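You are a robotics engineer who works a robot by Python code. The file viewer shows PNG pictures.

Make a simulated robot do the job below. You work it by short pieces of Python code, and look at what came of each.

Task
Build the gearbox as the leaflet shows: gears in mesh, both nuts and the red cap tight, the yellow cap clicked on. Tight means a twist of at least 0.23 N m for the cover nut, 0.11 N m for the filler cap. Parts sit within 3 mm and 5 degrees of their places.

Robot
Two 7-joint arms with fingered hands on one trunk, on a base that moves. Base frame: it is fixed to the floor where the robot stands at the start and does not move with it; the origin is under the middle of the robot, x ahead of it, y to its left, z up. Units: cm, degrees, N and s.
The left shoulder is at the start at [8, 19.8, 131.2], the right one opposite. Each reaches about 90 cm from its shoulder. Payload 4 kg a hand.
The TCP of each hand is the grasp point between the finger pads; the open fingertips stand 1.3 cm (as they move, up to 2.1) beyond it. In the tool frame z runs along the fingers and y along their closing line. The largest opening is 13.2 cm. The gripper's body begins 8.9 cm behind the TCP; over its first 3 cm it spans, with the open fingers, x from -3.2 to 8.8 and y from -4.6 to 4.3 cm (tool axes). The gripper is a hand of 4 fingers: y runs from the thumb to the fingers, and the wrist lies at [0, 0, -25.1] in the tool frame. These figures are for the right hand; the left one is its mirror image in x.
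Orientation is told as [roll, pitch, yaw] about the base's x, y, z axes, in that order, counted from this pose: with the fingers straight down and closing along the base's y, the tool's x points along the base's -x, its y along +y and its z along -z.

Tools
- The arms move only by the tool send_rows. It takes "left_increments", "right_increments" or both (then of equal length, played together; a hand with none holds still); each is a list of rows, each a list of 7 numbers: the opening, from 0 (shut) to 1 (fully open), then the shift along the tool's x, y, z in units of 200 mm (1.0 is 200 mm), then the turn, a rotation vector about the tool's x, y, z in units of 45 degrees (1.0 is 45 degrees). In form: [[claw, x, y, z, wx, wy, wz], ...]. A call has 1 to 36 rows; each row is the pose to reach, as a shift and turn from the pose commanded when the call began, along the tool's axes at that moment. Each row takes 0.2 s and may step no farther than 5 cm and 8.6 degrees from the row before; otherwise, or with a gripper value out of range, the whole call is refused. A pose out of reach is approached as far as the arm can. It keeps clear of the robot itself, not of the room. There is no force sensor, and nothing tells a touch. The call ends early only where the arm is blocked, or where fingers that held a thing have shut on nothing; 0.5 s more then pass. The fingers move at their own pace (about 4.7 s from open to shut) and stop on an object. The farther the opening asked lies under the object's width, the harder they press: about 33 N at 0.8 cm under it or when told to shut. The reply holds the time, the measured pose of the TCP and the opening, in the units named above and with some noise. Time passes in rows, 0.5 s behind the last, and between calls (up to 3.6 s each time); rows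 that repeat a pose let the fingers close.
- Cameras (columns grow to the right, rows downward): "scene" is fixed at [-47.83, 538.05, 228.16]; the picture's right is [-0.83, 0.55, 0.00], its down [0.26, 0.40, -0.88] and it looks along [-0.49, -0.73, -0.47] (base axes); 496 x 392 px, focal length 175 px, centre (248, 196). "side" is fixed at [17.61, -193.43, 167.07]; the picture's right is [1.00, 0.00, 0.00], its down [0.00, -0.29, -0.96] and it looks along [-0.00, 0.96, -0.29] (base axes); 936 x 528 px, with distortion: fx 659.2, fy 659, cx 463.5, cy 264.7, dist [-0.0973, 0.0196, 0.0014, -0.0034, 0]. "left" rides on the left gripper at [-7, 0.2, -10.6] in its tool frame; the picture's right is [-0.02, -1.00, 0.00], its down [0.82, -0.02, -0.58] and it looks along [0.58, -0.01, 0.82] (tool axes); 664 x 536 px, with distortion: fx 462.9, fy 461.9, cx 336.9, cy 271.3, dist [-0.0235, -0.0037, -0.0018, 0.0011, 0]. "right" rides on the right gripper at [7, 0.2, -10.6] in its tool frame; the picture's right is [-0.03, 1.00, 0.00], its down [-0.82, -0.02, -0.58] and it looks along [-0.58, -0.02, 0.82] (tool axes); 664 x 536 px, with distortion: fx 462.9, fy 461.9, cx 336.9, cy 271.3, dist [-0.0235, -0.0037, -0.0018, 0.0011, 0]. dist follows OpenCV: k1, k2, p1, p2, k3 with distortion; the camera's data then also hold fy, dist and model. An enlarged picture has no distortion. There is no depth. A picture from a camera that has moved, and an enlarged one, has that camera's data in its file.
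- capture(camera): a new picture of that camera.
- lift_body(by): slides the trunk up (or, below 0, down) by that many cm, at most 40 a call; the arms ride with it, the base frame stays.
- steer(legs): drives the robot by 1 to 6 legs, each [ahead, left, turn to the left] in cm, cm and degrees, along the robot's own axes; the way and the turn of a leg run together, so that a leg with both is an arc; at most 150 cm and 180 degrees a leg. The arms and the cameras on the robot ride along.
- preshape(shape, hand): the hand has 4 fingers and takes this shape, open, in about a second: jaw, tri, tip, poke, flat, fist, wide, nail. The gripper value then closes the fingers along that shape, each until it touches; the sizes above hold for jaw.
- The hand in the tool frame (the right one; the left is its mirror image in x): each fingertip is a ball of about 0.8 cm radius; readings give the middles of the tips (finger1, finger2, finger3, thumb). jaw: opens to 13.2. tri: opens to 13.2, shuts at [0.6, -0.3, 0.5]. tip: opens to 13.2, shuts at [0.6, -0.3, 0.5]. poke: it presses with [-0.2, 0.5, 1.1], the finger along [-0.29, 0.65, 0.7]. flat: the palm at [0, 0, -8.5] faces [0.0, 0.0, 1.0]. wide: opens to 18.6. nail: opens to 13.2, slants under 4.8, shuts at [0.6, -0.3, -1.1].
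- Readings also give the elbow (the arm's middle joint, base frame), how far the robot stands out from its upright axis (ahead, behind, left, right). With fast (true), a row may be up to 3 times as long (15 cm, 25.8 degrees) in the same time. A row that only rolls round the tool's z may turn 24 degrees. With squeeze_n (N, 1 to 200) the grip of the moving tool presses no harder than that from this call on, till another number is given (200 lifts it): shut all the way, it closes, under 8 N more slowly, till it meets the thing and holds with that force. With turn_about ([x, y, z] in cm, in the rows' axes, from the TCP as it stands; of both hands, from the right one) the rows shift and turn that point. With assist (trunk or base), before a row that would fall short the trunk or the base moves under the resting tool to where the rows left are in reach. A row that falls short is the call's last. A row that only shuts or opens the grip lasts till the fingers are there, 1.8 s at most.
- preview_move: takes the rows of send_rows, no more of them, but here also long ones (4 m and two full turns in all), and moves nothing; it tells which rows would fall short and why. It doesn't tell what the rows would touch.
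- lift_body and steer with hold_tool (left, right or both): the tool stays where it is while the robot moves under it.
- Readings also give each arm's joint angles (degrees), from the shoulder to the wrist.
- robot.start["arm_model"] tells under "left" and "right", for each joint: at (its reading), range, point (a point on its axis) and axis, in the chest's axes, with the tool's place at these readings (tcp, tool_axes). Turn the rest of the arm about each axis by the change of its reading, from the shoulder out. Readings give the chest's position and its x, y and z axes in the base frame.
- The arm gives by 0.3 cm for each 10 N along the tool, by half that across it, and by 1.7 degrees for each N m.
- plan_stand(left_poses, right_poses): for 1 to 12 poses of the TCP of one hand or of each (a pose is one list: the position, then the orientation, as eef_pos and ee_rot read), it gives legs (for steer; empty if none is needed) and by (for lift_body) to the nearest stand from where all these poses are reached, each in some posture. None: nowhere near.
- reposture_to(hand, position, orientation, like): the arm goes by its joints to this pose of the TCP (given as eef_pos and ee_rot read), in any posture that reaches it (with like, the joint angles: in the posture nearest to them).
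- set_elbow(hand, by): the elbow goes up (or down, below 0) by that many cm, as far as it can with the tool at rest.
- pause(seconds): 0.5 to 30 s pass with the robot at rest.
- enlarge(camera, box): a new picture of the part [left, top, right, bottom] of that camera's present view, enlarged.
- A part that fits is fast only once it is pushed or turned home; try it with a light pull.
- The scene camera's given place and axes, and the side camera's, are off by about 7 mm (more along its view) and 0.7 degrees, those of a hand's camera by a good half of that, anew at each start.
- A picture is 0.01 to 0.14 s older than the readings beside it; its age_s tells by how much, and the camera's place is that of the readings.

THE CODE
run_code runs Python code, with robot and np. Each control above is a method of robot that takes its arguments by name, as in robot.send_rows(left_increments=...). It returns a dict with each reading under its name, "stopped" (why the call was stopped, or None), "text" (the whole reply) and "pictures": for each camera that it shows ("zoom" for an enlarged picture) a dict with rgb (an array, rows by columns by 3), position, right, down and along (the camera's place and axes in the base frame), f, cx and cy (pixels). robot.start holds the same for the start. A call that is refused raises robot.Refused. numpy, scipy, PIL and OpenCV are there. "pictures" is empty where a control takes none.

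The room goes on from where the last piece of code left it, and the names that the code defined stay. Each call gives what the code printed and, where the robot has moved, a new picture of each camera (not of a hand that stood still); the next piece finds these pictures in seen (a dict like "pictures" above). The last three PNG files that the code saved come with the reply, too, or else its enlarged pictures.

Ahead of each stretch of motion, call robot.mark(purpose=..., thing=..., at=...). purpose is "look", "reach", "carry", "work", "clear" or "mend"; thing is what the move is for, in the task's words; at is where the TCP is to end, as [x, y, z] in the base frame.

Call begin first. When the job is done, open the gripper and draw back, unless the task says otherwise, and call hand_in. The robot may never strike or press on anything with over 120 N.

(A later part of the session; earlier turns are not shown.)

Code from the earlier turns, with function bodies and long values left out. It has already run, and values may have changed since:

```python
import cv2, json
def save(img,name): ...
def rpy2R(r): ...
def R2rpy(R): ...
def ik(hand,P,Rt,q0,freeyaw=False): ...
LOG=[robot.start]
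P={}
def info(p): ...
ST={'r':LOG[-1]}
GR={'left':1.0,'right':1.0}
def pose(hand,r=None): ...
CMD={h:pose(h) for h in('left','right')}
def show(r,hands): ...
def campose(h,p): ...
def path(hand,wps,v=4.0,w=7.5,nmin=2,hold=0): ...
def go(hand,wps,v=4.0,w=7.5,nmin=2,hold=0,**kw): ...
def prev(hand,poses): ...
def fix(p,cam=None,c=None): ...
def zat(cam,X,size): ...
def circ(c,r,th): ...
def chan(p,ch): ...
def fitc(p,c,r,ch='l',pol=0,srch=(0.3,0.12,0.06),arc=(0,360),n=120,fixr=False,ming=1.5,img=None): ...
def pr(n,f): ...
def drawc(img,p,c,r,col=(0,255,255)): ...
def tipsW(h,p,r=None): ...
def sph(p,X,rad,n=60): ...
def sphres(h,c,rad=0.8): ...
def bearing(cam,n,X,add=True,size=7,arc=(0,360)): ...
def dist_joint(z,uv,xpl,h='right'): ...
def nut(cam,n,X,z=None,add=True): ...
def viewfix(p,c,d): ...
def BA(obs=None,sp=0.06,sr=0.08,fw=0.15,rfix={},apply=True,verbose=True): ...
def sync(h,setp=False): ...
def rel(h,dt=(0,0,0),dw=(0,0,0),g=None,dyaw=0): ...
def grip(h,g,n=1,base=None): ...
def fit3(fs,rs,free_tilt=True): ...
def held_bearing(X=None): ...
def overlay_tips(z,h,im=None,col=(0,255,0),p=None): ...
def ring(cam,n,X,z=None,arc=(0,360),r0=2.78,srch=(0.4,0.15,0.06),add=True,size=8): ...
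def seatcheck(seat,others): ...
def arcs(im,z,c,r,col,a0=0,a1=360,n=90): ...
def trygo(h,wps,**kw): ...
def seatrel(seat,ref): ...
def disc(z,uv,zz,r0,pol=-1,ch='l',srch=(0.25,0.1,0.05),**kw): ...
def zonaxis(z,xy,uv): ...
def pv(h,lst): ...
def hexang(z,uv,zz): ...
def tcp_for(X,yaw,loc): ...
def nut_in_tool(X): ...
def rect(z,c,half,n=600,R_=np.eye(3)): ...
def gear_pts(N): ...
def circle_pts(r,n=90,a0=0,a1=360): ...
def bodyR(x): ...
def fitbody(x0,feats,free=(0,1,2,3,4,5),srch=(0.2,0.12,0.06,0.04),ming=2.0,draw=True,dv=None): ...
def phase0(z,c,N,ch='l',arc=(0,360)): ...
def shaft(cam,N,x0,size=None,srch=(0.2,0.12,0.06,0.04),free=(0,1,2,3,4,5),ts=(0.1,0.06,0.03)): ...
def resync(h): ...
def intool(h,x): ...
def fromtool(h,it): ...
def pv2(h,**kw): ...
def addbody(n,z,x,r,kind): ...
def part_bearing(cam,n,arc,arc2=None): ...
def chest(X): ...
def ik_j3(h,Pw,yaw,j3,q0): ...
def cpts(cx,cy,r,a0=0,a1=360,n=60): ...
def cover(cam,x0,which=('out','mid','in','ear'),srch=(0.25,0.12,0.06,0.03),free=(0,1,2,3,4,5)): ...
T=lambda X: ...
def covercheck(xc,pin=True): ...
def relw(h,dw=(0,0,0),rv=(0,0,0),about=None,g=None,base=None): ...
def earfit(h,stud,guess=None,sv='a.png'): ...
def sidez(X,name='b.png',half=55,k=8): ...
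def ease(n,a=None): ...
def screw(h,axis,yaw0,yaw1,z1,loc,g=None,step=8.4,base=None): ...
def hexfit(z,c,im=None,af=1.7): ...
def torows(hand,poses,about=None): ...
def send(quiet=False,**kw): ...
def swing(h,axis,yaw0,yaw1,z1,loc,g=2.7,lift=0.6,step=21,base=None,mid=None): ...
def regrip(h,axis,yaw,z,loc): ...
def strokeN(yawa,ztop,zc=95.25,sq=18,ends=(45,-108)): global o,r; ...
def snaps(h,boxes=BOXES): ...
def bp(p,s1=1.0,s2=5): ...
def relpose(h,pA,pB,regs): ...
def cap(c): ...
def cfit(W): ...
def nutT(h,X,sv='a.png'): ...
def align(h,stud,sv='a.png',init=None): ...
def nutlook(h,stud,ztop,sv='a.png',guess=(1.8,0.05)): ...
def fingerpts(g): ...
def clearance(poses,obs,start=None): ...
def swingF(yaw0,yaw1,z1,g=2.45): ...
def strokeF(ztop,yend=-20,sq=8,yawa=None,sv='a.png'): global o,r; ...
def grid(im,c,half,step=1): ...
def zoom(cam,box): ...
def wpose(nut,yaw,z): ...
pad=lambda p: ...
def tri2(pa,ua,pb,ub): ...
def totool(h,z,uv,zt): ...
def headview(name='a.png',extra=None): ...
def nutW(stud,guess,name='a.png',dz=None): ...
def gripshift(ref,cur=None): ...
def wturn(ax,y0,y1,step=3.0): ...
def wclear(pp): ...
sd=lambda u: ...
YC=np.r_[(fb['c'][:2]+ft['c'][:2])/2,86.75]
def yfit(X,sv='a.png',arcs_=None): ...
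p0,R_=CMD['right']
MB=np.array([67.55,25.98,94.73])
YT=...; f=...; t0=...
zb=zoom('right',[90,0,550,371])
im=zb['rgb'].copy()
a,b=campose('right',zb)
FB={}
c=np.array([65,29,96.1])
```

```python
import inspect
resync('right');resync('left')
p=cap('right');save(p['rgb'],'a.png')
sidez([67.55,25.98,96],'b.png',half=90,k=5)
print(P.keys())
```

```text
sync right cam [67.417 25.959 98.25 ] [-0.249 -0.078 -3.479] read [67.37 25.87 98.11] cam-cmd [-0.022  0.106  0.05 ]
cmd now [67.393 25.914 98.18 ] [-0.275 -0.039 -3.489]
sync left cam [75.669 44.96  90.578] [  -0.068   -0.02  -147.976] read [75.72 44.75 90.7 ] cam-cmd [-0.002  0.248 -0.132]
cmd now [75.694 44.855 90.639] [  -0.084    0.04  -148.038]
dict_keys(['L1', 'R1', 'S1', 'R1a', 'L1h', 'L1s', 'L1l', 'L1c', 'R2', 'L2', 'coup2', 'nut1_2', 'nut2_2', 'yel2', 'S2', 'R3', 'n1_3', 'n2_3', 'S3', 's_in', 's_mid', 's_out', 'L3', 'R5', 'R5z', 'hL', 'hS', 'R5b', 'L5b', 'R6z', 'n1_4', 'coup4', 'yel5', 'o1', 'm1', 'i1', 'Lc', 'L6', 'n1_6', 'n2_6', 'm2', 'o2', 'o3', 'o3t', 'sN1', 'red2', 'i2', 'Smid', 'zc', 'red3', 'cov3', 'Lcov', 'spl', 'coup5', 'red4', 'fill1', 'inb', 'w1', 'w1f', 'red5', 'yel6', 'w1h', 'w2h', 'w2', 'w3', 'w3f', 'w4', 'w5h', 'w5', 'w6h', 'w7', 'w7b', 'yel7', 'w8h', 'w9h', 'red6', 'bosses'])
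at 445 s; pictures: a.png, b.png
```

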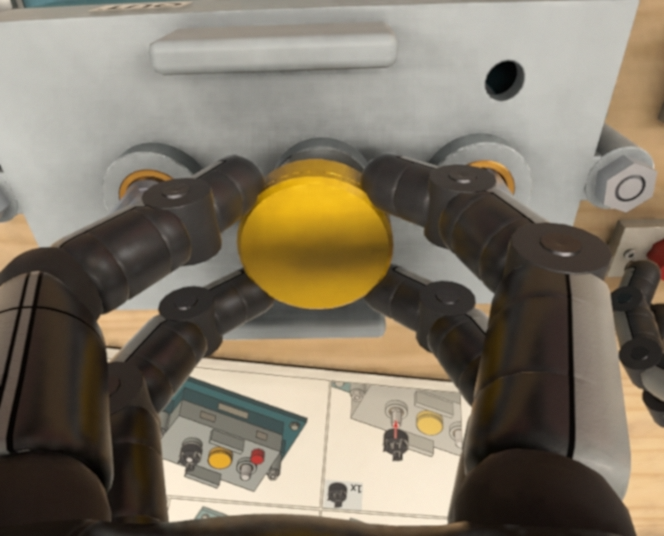

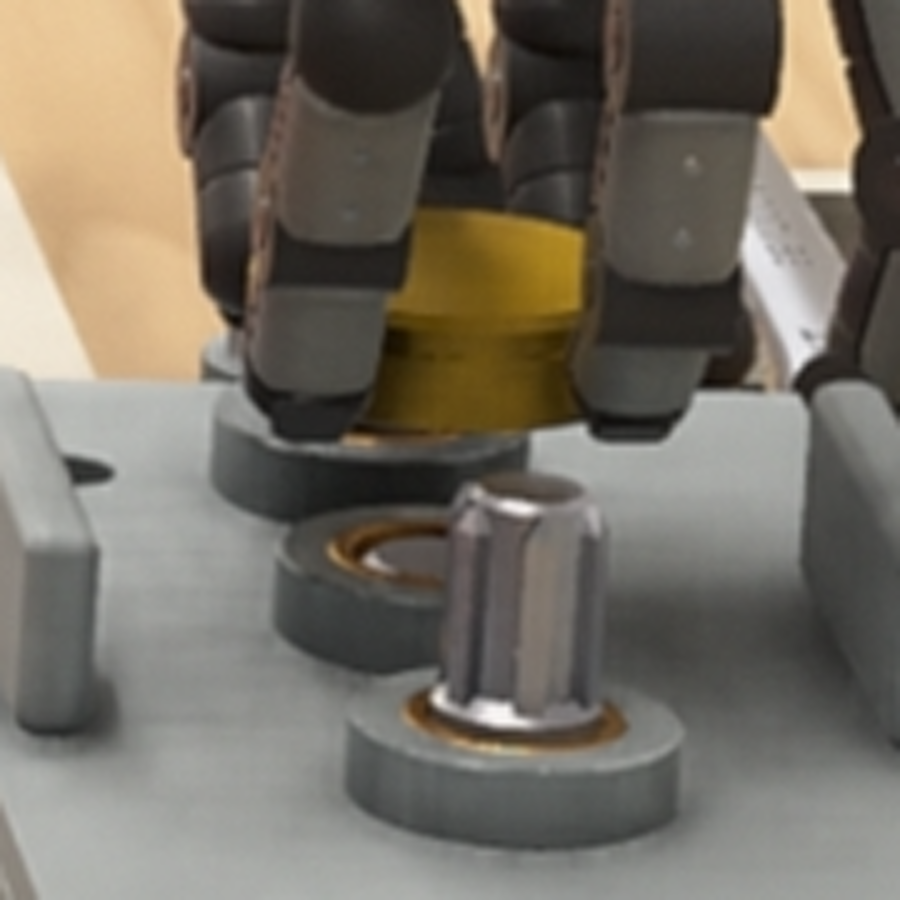

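```python
def holetool(h='right'):
    z=zat(h,[64.36,32.35,93.7],5);a,b=campose(h,z);f=fitc(z,np.array([64.36,32.35,93.7]),0.635,'l',1,srch=(0.3,0.1,0.05));return f['c'],b.T@(f['c']-a)
h0=holetool();print(h0)
robot.mark(purpose='carry',thing='yellow cap',at=[67.45,25.97,95.3])
r=go('right',[rel('right',(0.045,0.12,0.9)),rel('right',(0.045,0.12,2.08))],v=0.7)
h1=holetool();print(h1,h1[1]-h0[1])
sidez([67.55,25.98,95.5],'b.png',half=90,k=5)
```

```text
(array([64.373, 32.396, 93.7  ]), array([3.435, 6.26 , 4.519]))
t 446.1 stopped None chest [22.74, 27.6, 140.68] [0.0022, 0.0004, 1.0]
right [67.4, 26.01, 95.82] [-0.3, 0.0, -3.5] w 2.88 q [-30.0, -6.7, 51.2, 64.8, 125.2, 140.7, 65.3]
   cmd [67.356 26.027 96.1  ] [-0.275 -0.039 -3.489] tips [[1.84, 2.13, 0.55], [-1.75, 2.14, 0.53], [-1.84, -2.05, 0.51], [1.77, -2.04, 0.5]]
(array([64.453, 32.269, 93.7  ]), array([3.443, 6.057, 2.251])) [ 0.008 -0.203 -2.267]
at 446 s; pictures: scene, right, side, b.png
```

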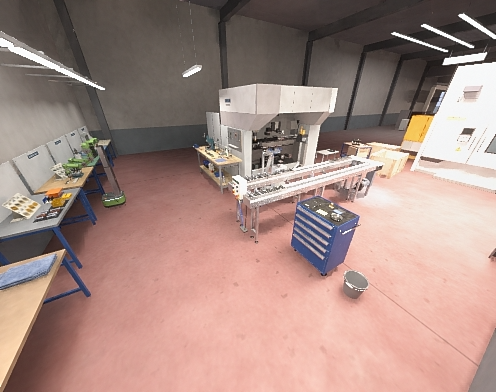

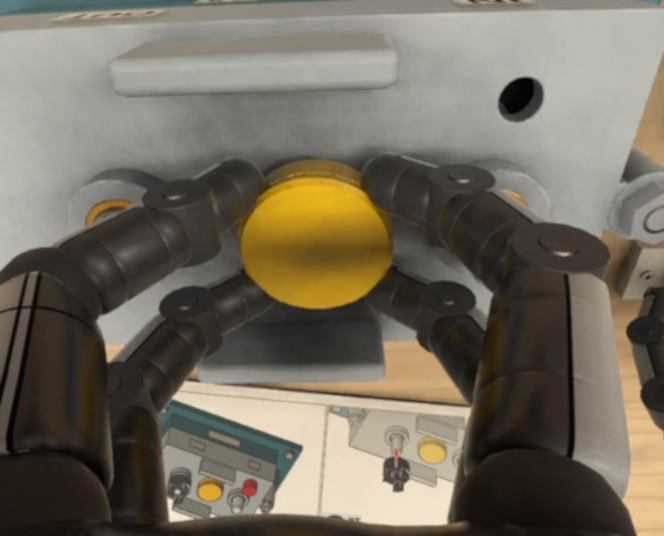

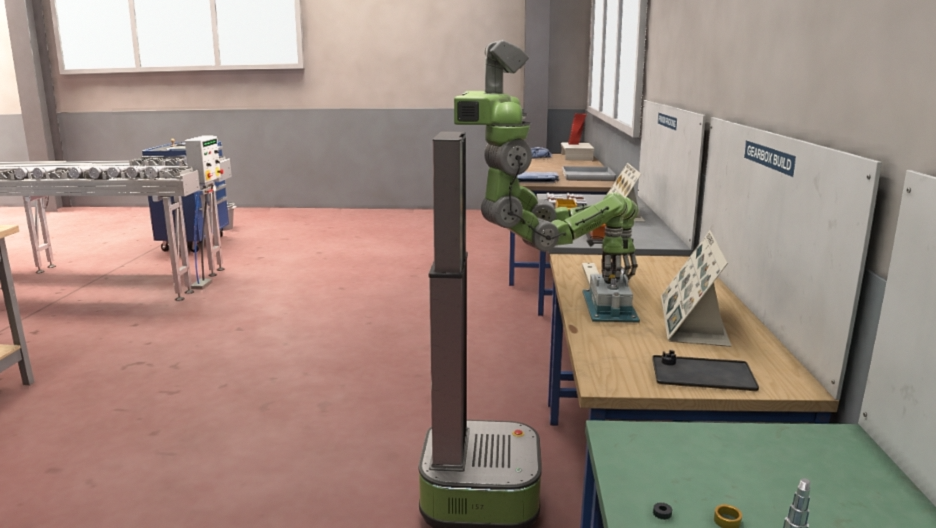

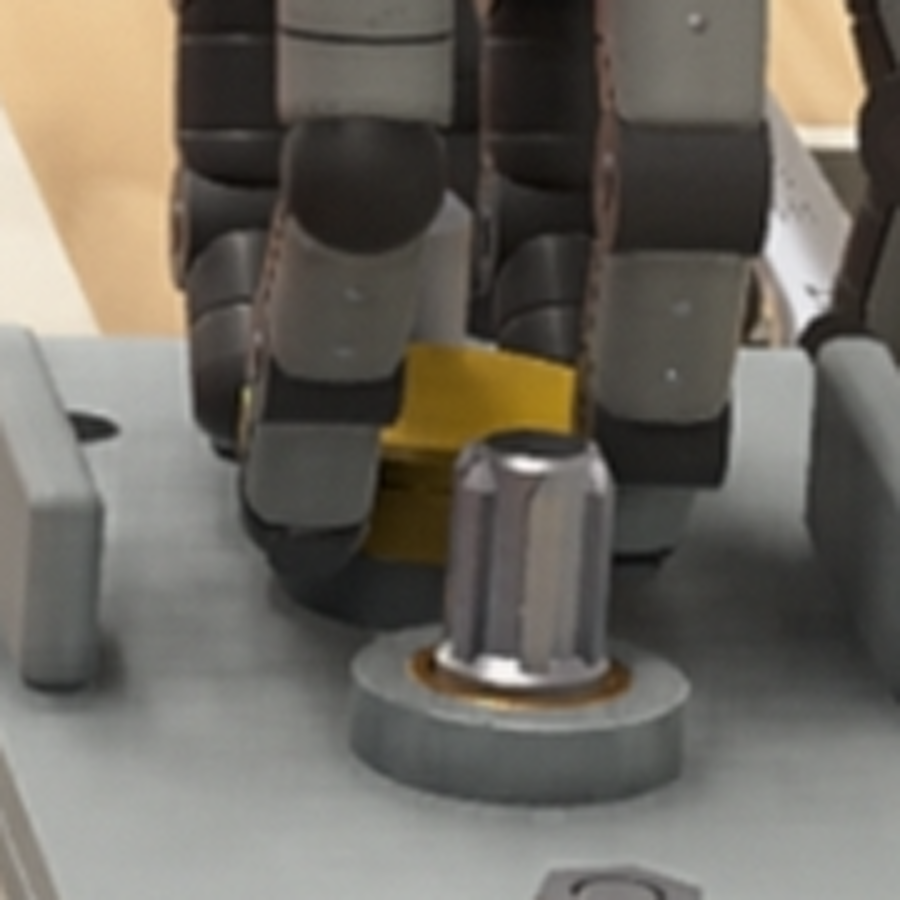

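```python
r=go('right',[rel('right',(0.04,-0.05,0.2)),rel('right',(0.04,-0.05,0.72))],v=0.25)
h2=holetool();print(h2,h2[1]-h0[1])
a,b,_=sync('right')
o=yfit(a+b@np.array([-0.1,0.03,0.0]))
sidez([67.55,25.98,95.5],'b.png',half=90,k=5)
```

```text
t 447.4 stopped None chest [22.76, 27.58, 140.68] [0.0024, 0.0002, 1.0]
right [67.4, 25.88, 95.19] [-0.3, 0.0, -3.5] w 2.89 q [-29.9, -6.4, 49.7, 65.2, 126.3, 139.2, 66.3]
   cmd [67.314 25.976 95.38 ] [-0.275 -0.039 -3.489] tips [[1.84, 2.13, 0.55], [-1.75, 2.14, 0.53], [-1.84, -2.05, 0.51], [1.77, -2.04, 0.5]]
(array([64.467, 32.249, 93.7  ]), array([3.477, 6.157, 1.662])) [ 0.042 -0.103 -2.857]
sync right cam [67.572 25.902 95.382] [-0.134 -0.094 -3.379] read [67.4  25.88 95.19] cam-cmd [ 0.258 -0.074  0.002]
shoulder [67.629 25.935 95.282] r 2.237 rms 0.0113 n 58
  in tool [-0.054  0.037  0.1  ] by size [-0.3    0.005  0.487] free (array([-0.313,  0.004,  0.502]), array([-0.424, -0.342]))
at 447 s; pictures: scene, right, side, a.png, b.png
```

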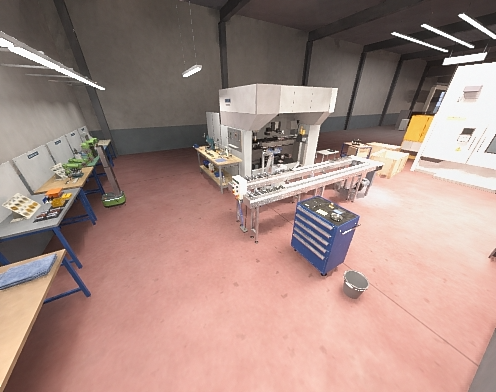

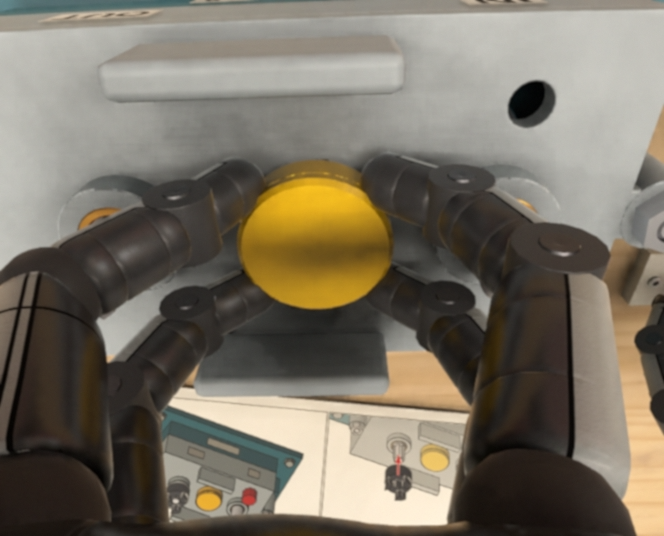

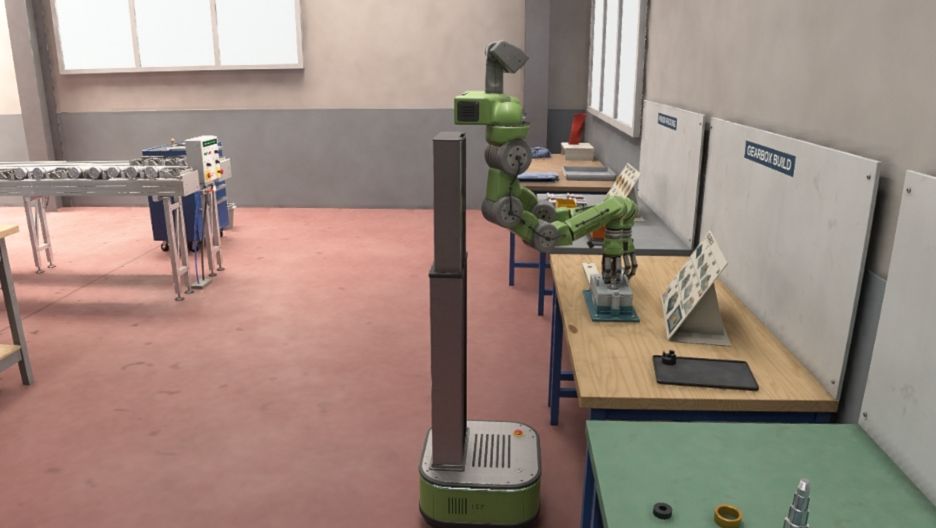

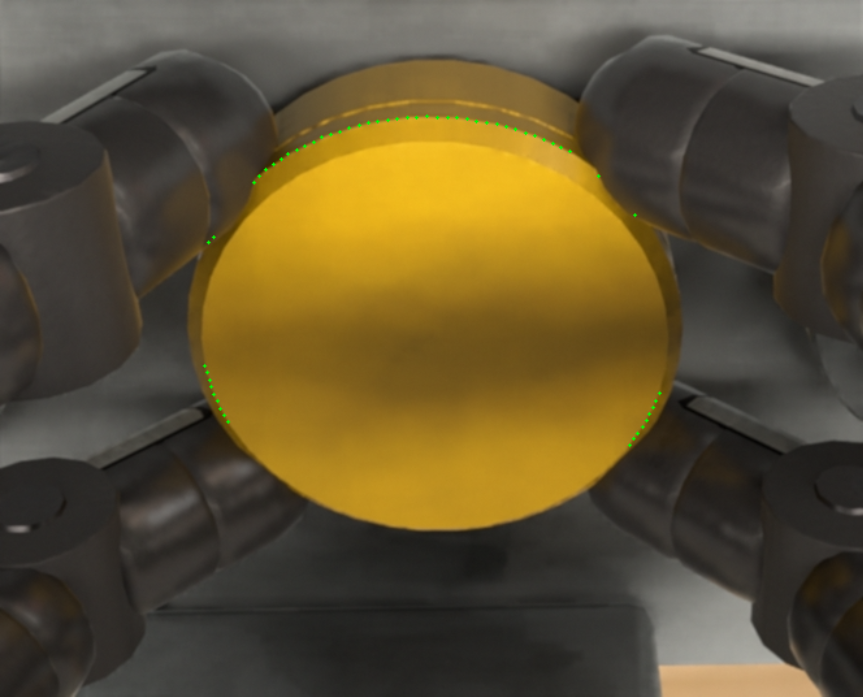

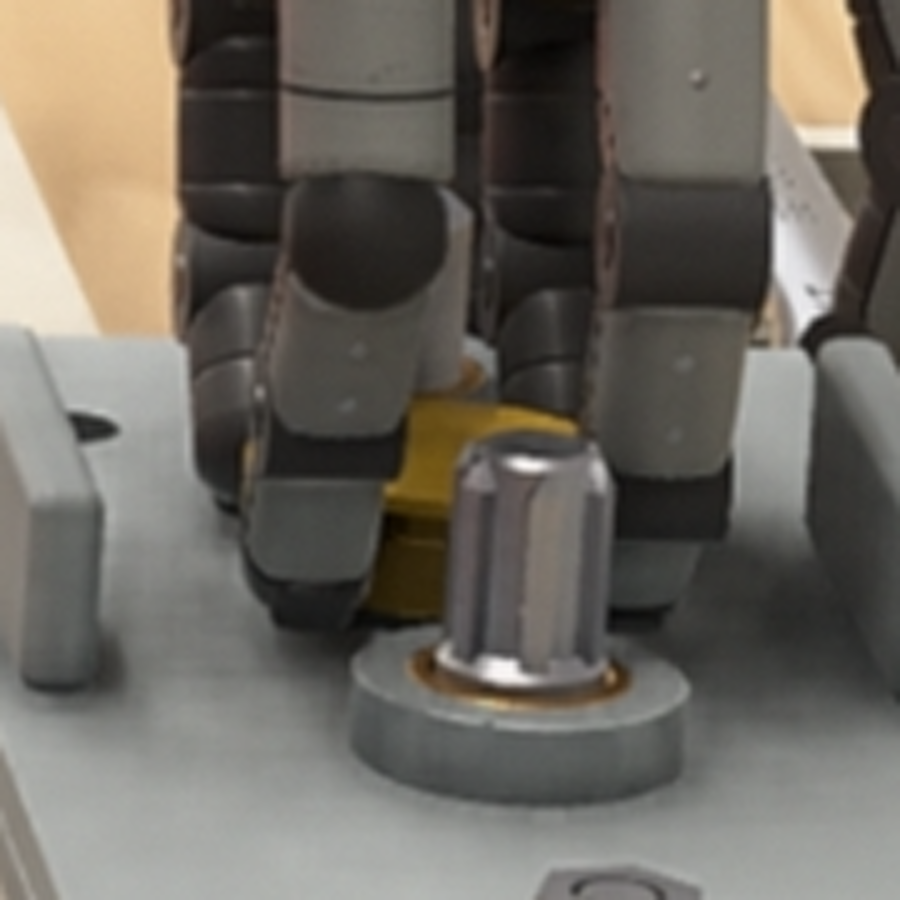

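```python
robot.mark(purpose='work',thing='yellow cap',at=[67.4,25.95,96.2])
A=path('right',[rel('right',(0,0,0.1),g=4.0)],nmin=1)
A=[A[-1]]*3
p0,R0_=CMD['right']
B=[(p0+np.array([0,0,dz]),R0_,g/13.2) for dz,g in [(0.4,4.0),(1.2,4.0),(1.9,3.8),(2.1,3.0),(2.1,0.0),(2.1,0.0)]]
r=send(right=A+B,squeeze_n=20)
h3=holetool();print(h3,h3[1]-h0[1])
pre=sidez([67.55,25.98,95.0],'b.png',half=70,k=6)
```

```text
t 450.9 stopped None chest [22.74, 27.61, 140.68] [0.0022, 0.0004, 1.0]
right [67.47, 26.07, 97.38] [-0.3, 0.0, -3.5] w 0.0 q [-30.1, -7.3, 54.1, 64.1, 122.6, 144.1, 62.9]
   cmd [67.314 25.976 97.48 ] [-0.275 -0.039 -3.489] tips [[1.8, 0.71, 0.65], [-1.83, 0.54, 0.59], [-1.8, -0.56, 0.52], [1.79, -0.51, 0.59]]
(array([64.554, 32.33 , 93.7  ]), array([3.383, 5.989, 3.83 ])) [-0.051 -0.271 -0.688]
at 451 s; pictures: scene, right, side, b.png
```

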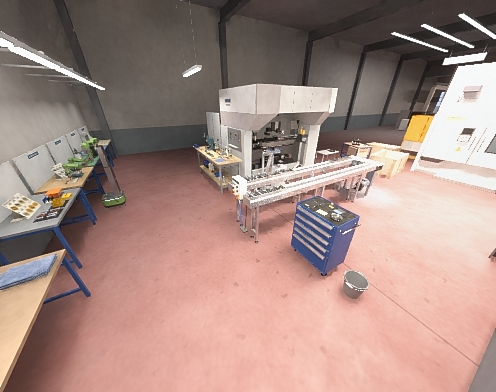

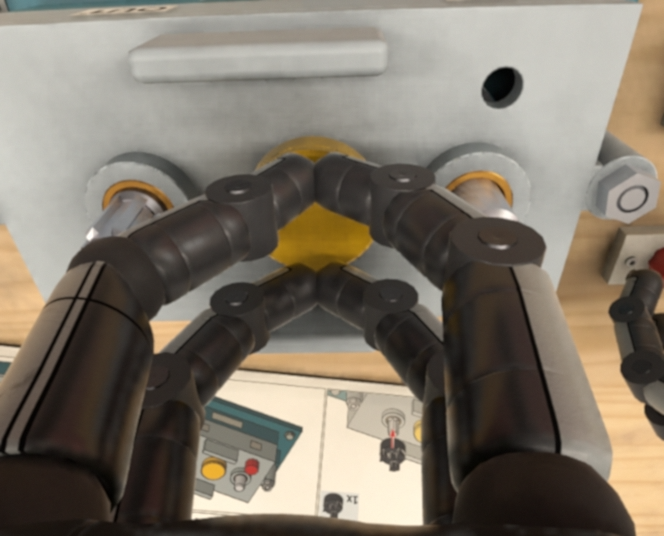

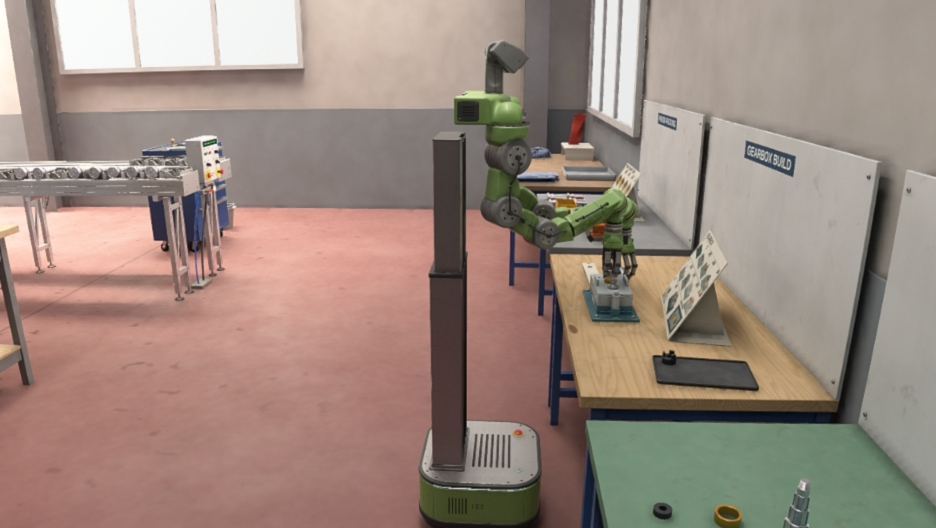

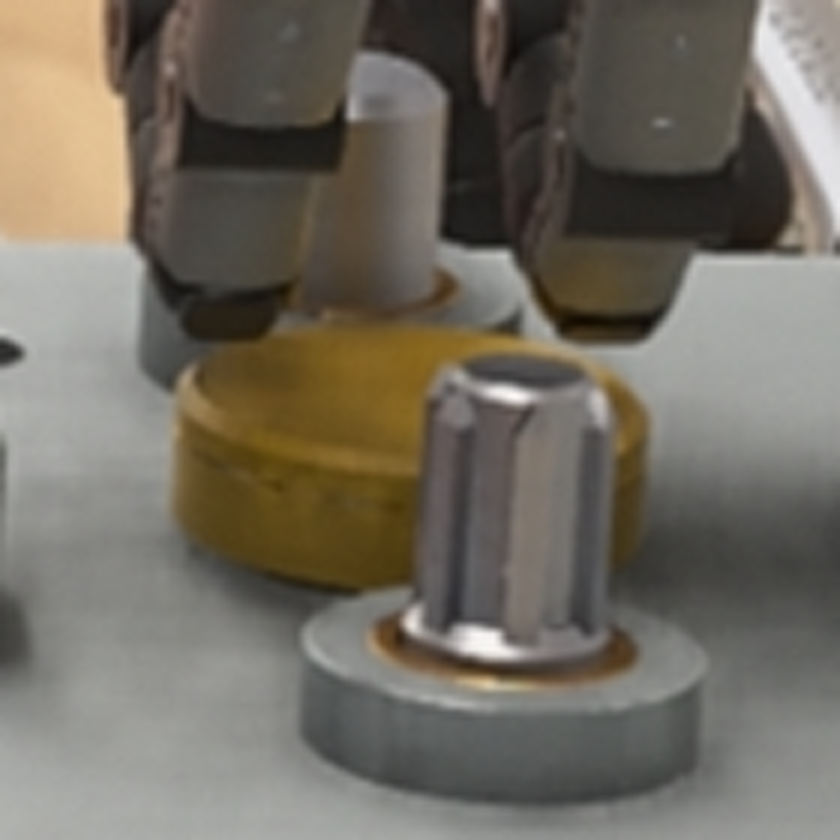

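```python
r=go('right',[rel('right',(-0.10,-0.12,0.5)),rel('right',(-0.10,-0.12,1.9))],v=0.3)
h4=holetool();print(h4,h4[1]-h0[1])
post=sidez([67.55,25.98,95.0],None,half=70,k=6);save(np.hstack([pre,post]),'b.png')
```

```text
t 453.1 stopped None chest [22.36, 27.41, 140.74] [-0.0009, -0.0004, 1.0]
right [67.56, 25.69, 96.43] [-0.2, -0.2, -3.5] w 0.0 q [-29.4, -5.8, 51.0, 64.4, 124.9, 141.3, 64.3]
   cmd [67.407 25.841 95.581] [-0.275 -0.039 -3.489] tips [[1.75, 0.53, 0.38], [-1.78, 0.44, 0.43], [-1.84, -0.64, 0.4], [1.85, -0.48, 0.37]]
(array([64.41 , 32.233, 93.7  ]), array([3.639, 6.311, 2.777])) [ 0.204  0.051 -1.742]
at 453 s; pictures: scene, right, side, b.png
```

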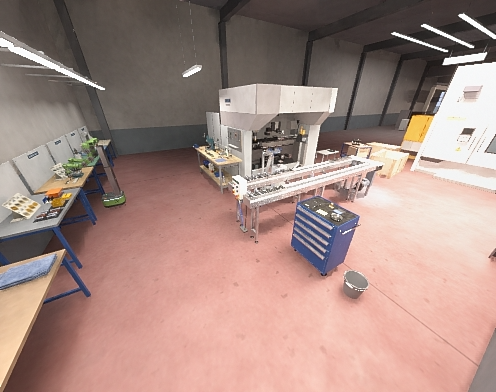

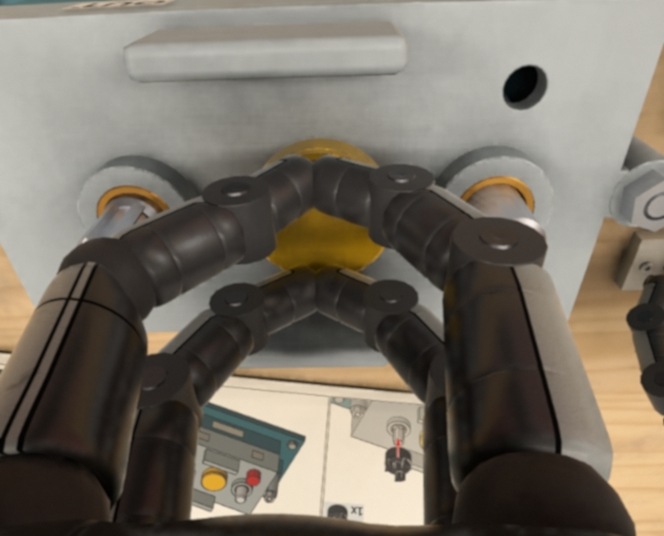

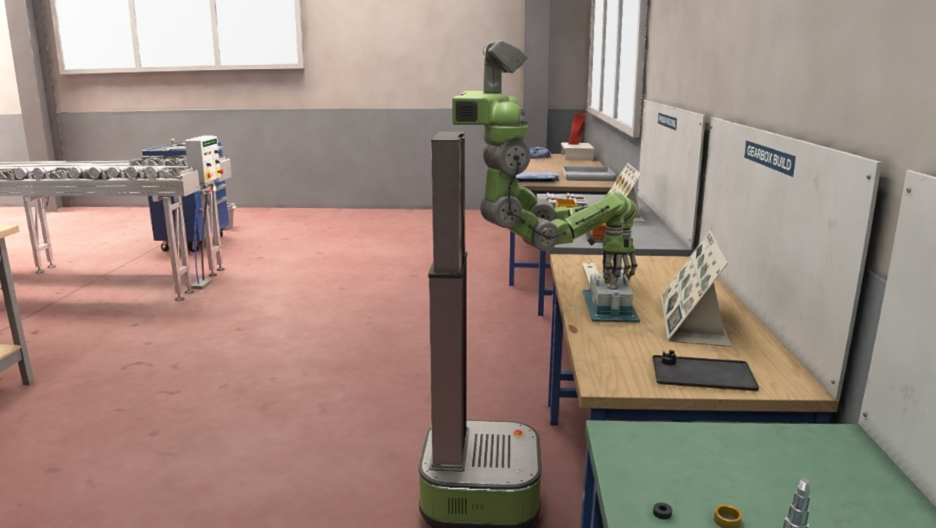

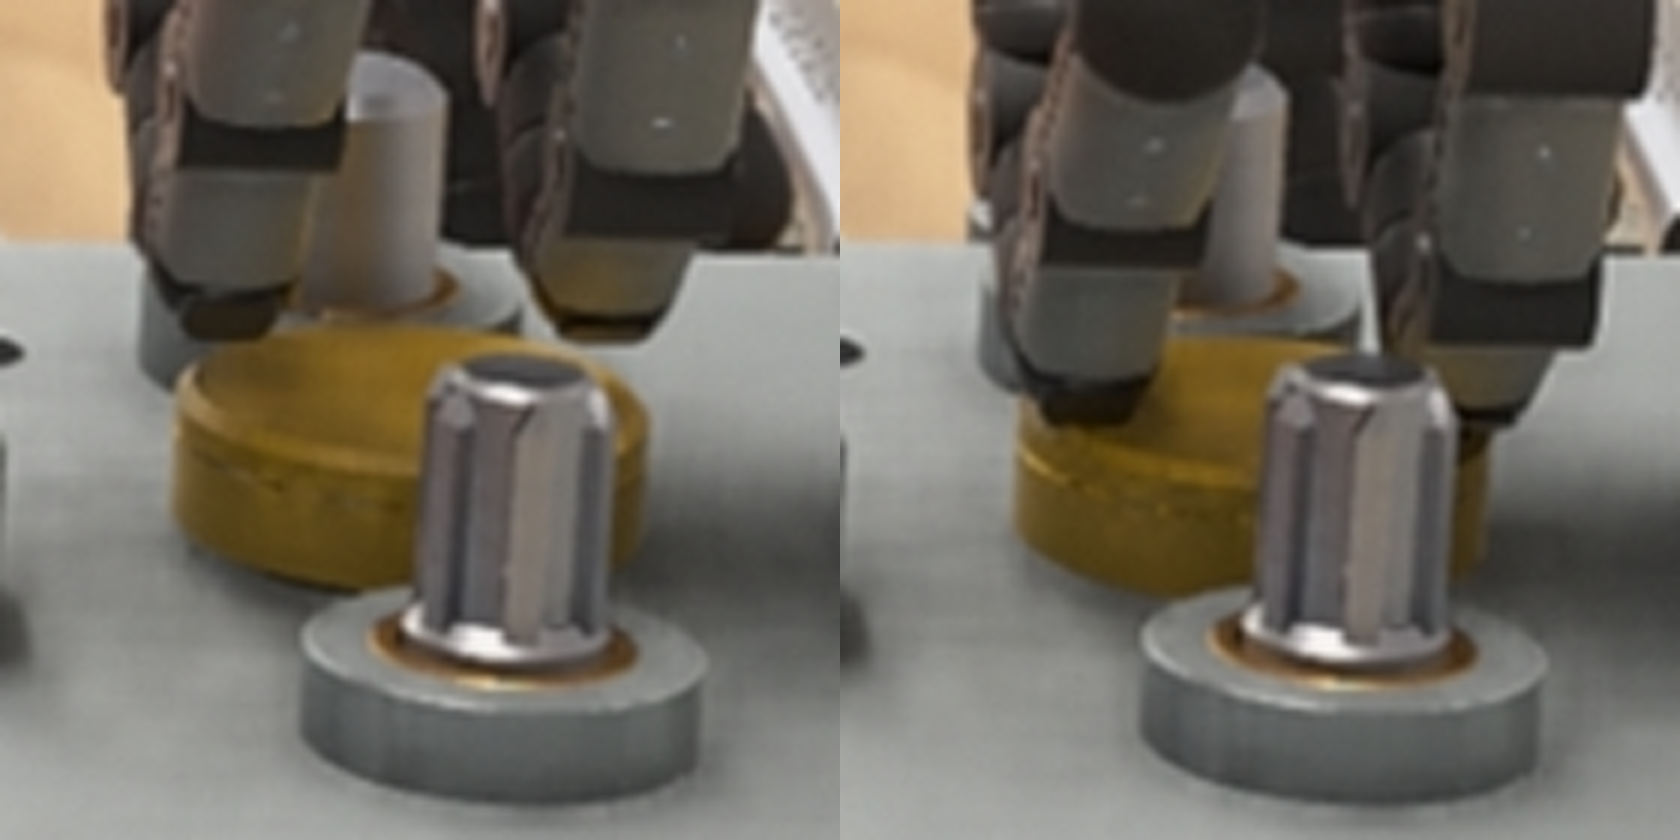

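```python
robot.mark(purpose='work',thing='yellow cap',at=[67.35,25.95,95.9])
p0,R0_=CMD['right'];c=np.array([67.33,25.95,0])
seq=[(96.3,0),(96.9,0),(97.0,2.0),(97.0,4.0),(97.0,4.0),(96.4,4.0),(95.7,4.0),(95.4,4.0)]
B=[(np.r_[(p0[:2] if i==0 else c[:2]),z],R0_,g/13.2) for i,(z,g) in enumerate(seq)]
r=send(right=B,squeeze_n=20)
h5=holetool();print(h5,h5[1]-h0[1])
post2=sidez([67.55,25.98,95.0],None,half=70,k=6);save(np.hstack([post,post2]),'b.png')
```

```text
t 455.6 stopped None chest [22.71, 27.63, 140.7] [0.0022, 0.0004, 1.0]
right [67.28, 25.89, 95.3] [-0.2, 0.0, -3.6] w 4.0 q [-29.9, -6.2, 49.1, 65.7, 126.0, 139.6, 66.1]
   cmd [67.33 25.95 95.4 ] [-0.275 -0.039 -3.489] tips [[1.76, 2.8, 0.47], [-1.75, 2.84, 0.4], [-1.79, -2.81, 0.54], [1.99, -2.79, 0.5]]
(array([64.382, 32.287, 93.7  ]), array([3.494, 6.032, 1.53 ])) [ 0.059 -0.228 -2.989]
at 456 s; pictures: scene, right, side, b.png
```

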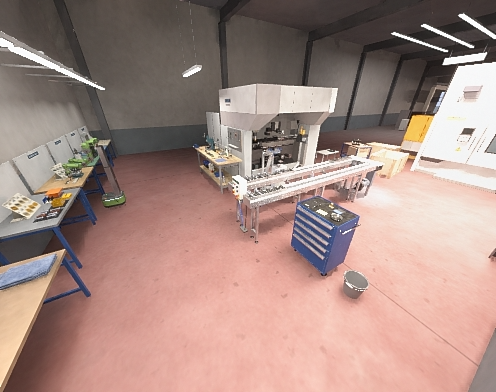

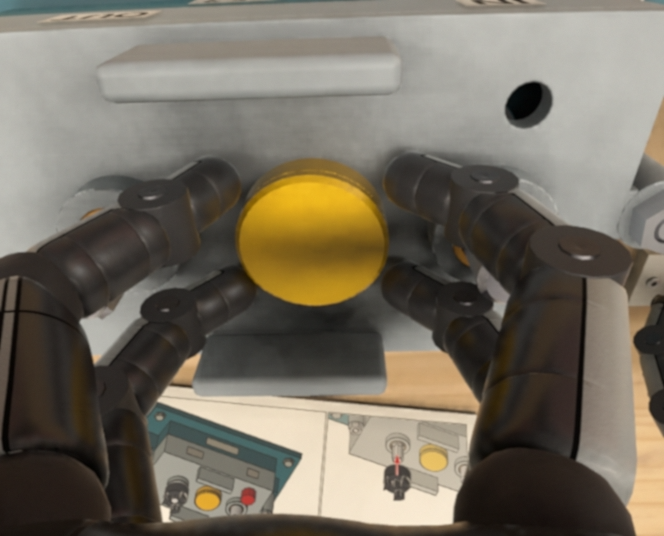

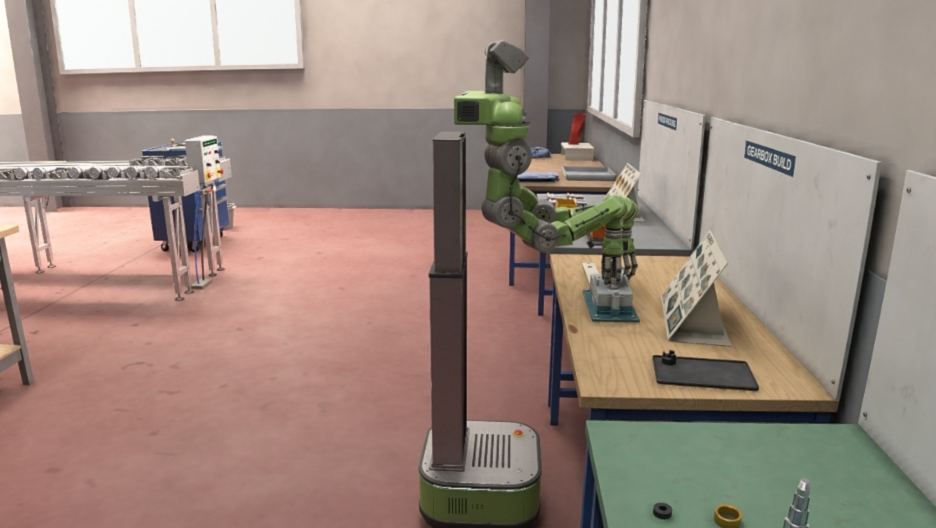

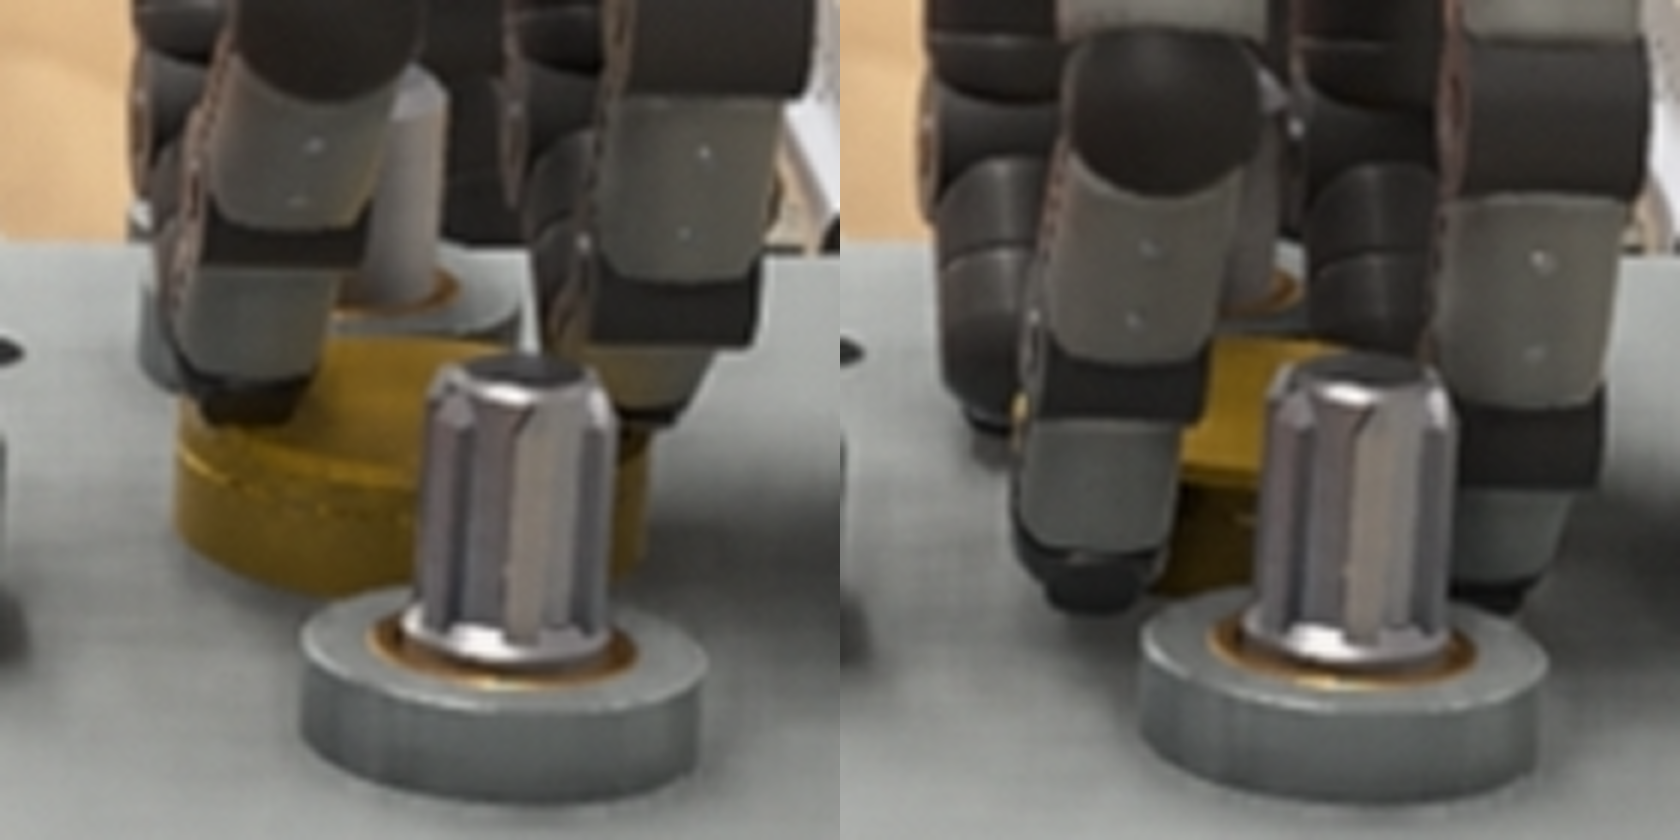

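```python
p0,R0_=CMD['right']
B=grip('right',0,3)+[(p0+np.array([0,0,dz]),R0_,0) for dz in (0.15,0.3,0.45)]
r=send(right=B,squeeze_n=2)
h6=holetool();print(h6,h6[1]-h0[1])
post3=sidez([67.55,25.98,95.0],None,half=70,k=6);save(np.hstack([post2,post3]),'b.png')
```

```text
t 457.6 stopped None chest [22.84, 27.64, 140.67] [0.0025, 0.0, 1.0]
right [67.43, 26.01, 95.48] [-0.2, 0.0, -3.6] w 2.85 q [-30.0, -6.2, 49.6, 65.5, 125.6, 140.1, 65.8]
   cmd [67.33 25.95 95.85] [-0.275 -0.039 -3.489] tips [[1.79, 2.09, 0.49], [-1.78, 2.24, 0.5], [-1.77, -2.36, 0.48], [1.89, -2.37, 0.49]]
(array([64.515, 32.22 , 93.7  ]), array([3.45 , 6.088, 1.802])) [ 0.015 -0.172 -2.717]
at 458 s; pictures: scene, right, side, b.png
```

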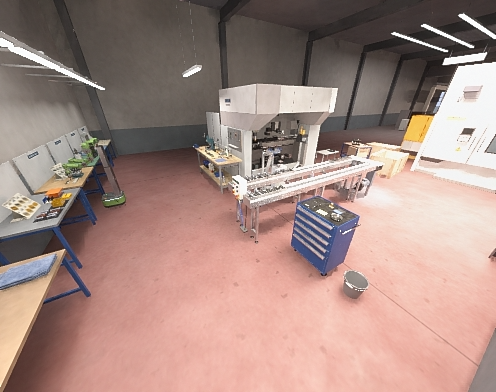

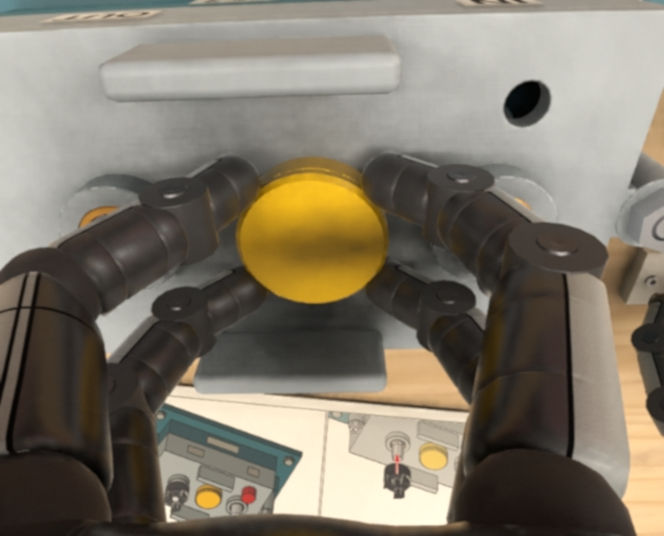

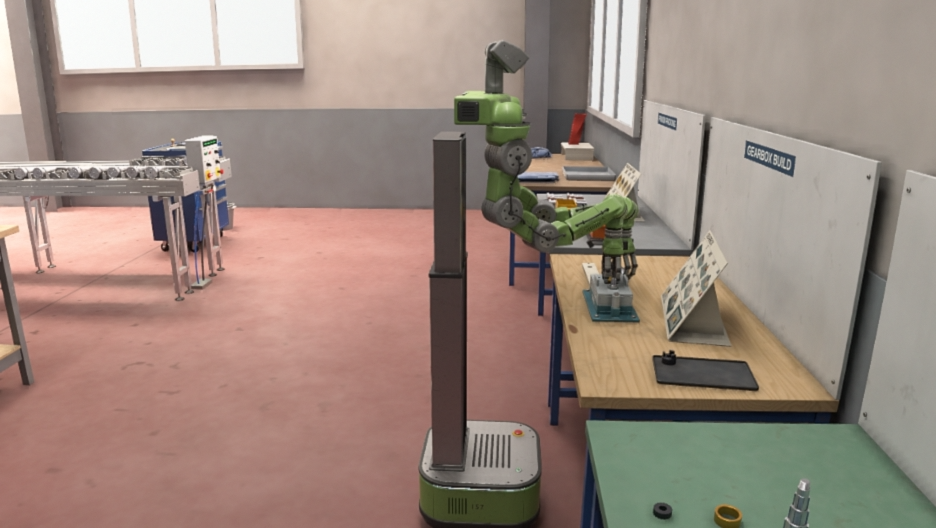

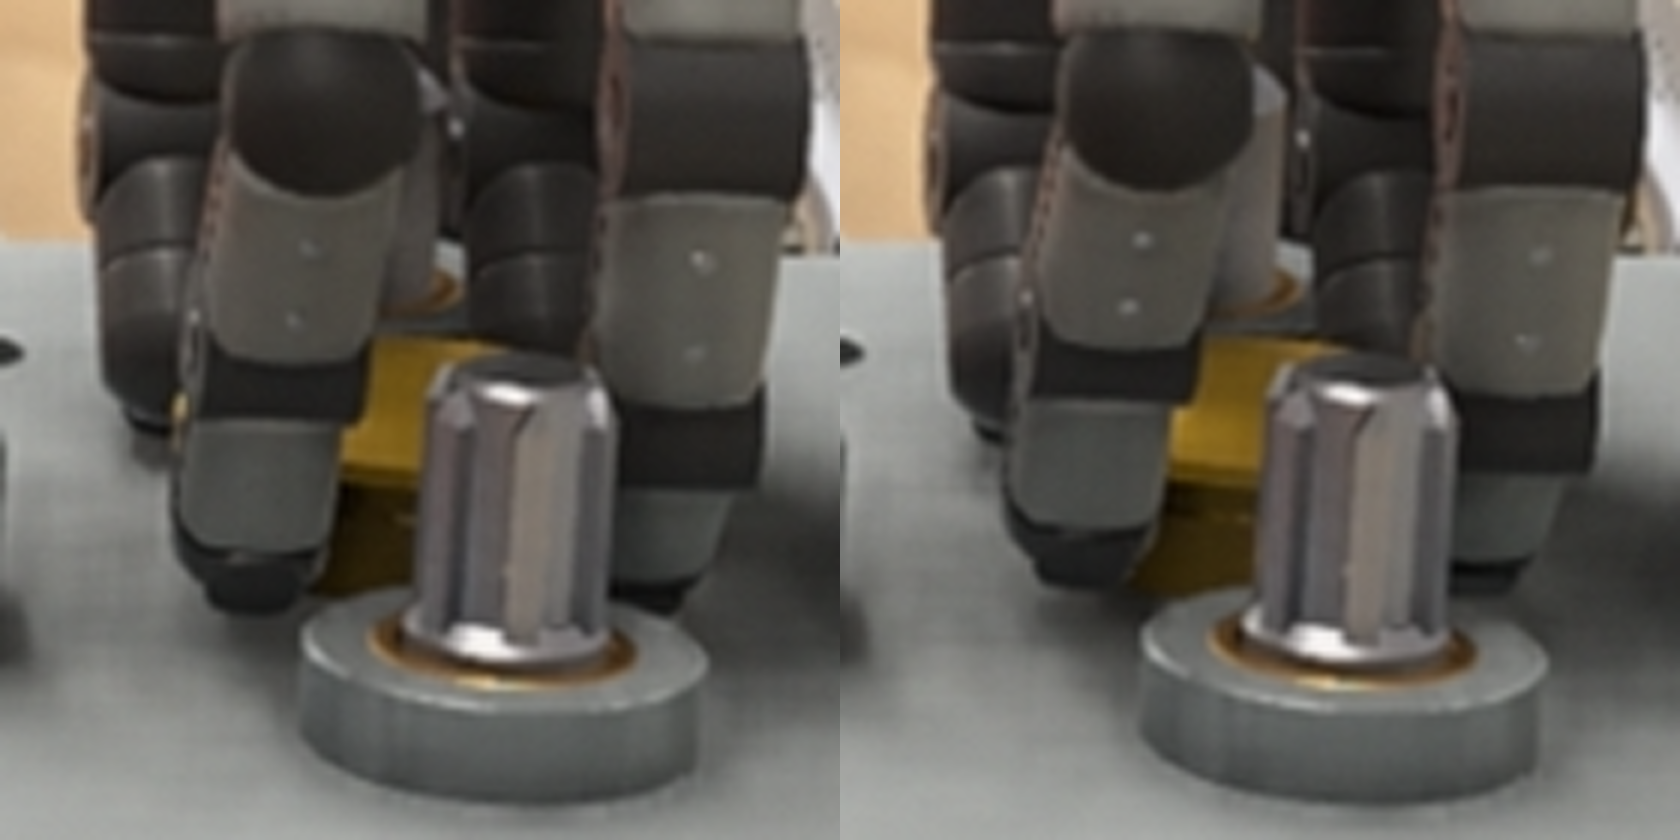

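```python
p0,R0_=CMD['right']
robot.mark(purpose='clear',thing='yellow cap',at=[67.4,25.5,100.3])
A=[(p0,R0_,3.8/13.2)]*2
GRs=GR['right'];GR['right']=3.8/13.2
B=path('right',[(p0+[0,0,2.2],-3.5,3.8),([67.5,24.5,100.4],-3.5,3.8),([69.0,14,100.6],-5,4.2),([73.8,-15,97],-9.5,4.6),([75.04,-21.99,92.5],-10.5,4.6)],v=4.0)
GR['right']=GRs
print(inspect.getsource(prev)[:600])
print(clearance(B,{'out':([67.19,19.95],0.97,97.5),'in':([67.87,31.52],0.95,96.9)}),[np.round(b_[0],1) for b_ in B[:7]])
```

```text
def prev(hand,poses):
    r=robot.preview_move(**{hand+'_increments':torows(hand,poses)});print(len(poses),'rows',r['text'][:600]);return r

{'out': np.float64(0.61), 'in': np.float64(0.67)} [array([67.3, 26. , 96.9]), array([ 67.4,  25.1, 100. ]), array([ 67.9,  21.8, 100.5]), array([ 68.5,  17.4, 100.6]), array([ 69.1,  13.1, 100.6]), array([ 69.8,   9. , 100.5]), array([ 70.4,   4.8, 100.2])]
at 458 s; pictures: none, as the robot has not moved
```

```python
A=[(p0,R0_,3.8/13.2)]*2+[(p0+np.array([0,0,dz]),R0_,3.8/13.2) for dz in (0.7,2.3)]
r=send(right=A+B[1:],squeeze_n=7)
resync('right');resync('left')
P['coup6']=zat('right',[75.04,-21.99,87.5],7);save(cv2.resize(P['coup6']['rgb'],None,fx=1.5,fy=1.5),'a.png')
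P['red7']=zat('left',[77.25,45.77,87.3],8);save(cv2.resize(P['red7']['rgb'],None,fx=1.3,fy=1.3),'b.png')
ydone=sidez([67.55,25.98,95.0],None,half=70,k=6);save(np.hstack([pre,ydone]),'c.png')
```

```text
t 463.1 stopped None chest [22.89, 27.46, 140.67] [0.0026, -0.001, 1.0]
right [75.16, -21.96, 92.18] [0.0, 0.1, -10.5] w 4.31 q [28.9, 26.9, 30.0, 36.2, 142.6, 113.8, 30.4]
   cmd [ 75.04 -21.99  92.5 ] [  0.    0.  -10.5] tips [[1.82, 3.09, 0.56], [-1.76, 3.08, 0.63], [-1.72, -3.07, 0.62], [1.75, -3.13, 0.62]]
sync right cam [ 75.24  -21.865  92.39 ] [  0.268  -0.006 -10.341] read [ 75.16 -21.96  92.18] cam-cmd [ 0.2    0.125 -0.11 ]
cmd now [ 75.2   -21.912  92.285] [  0.134   0.047 -10.42 ]
sync left cam [75.62  44.801 90.641] [  -0.014   -0.073 -148.032] read [75.6  44.66 90.77] cam-cmd [-0.075 -0.054  0.002]
cmd now [75.61  44.73  90.706] [  -0.107    0.014 -148.066]
at 463 s; pictures: scene, right, side, a.png, b.png, c.png
```

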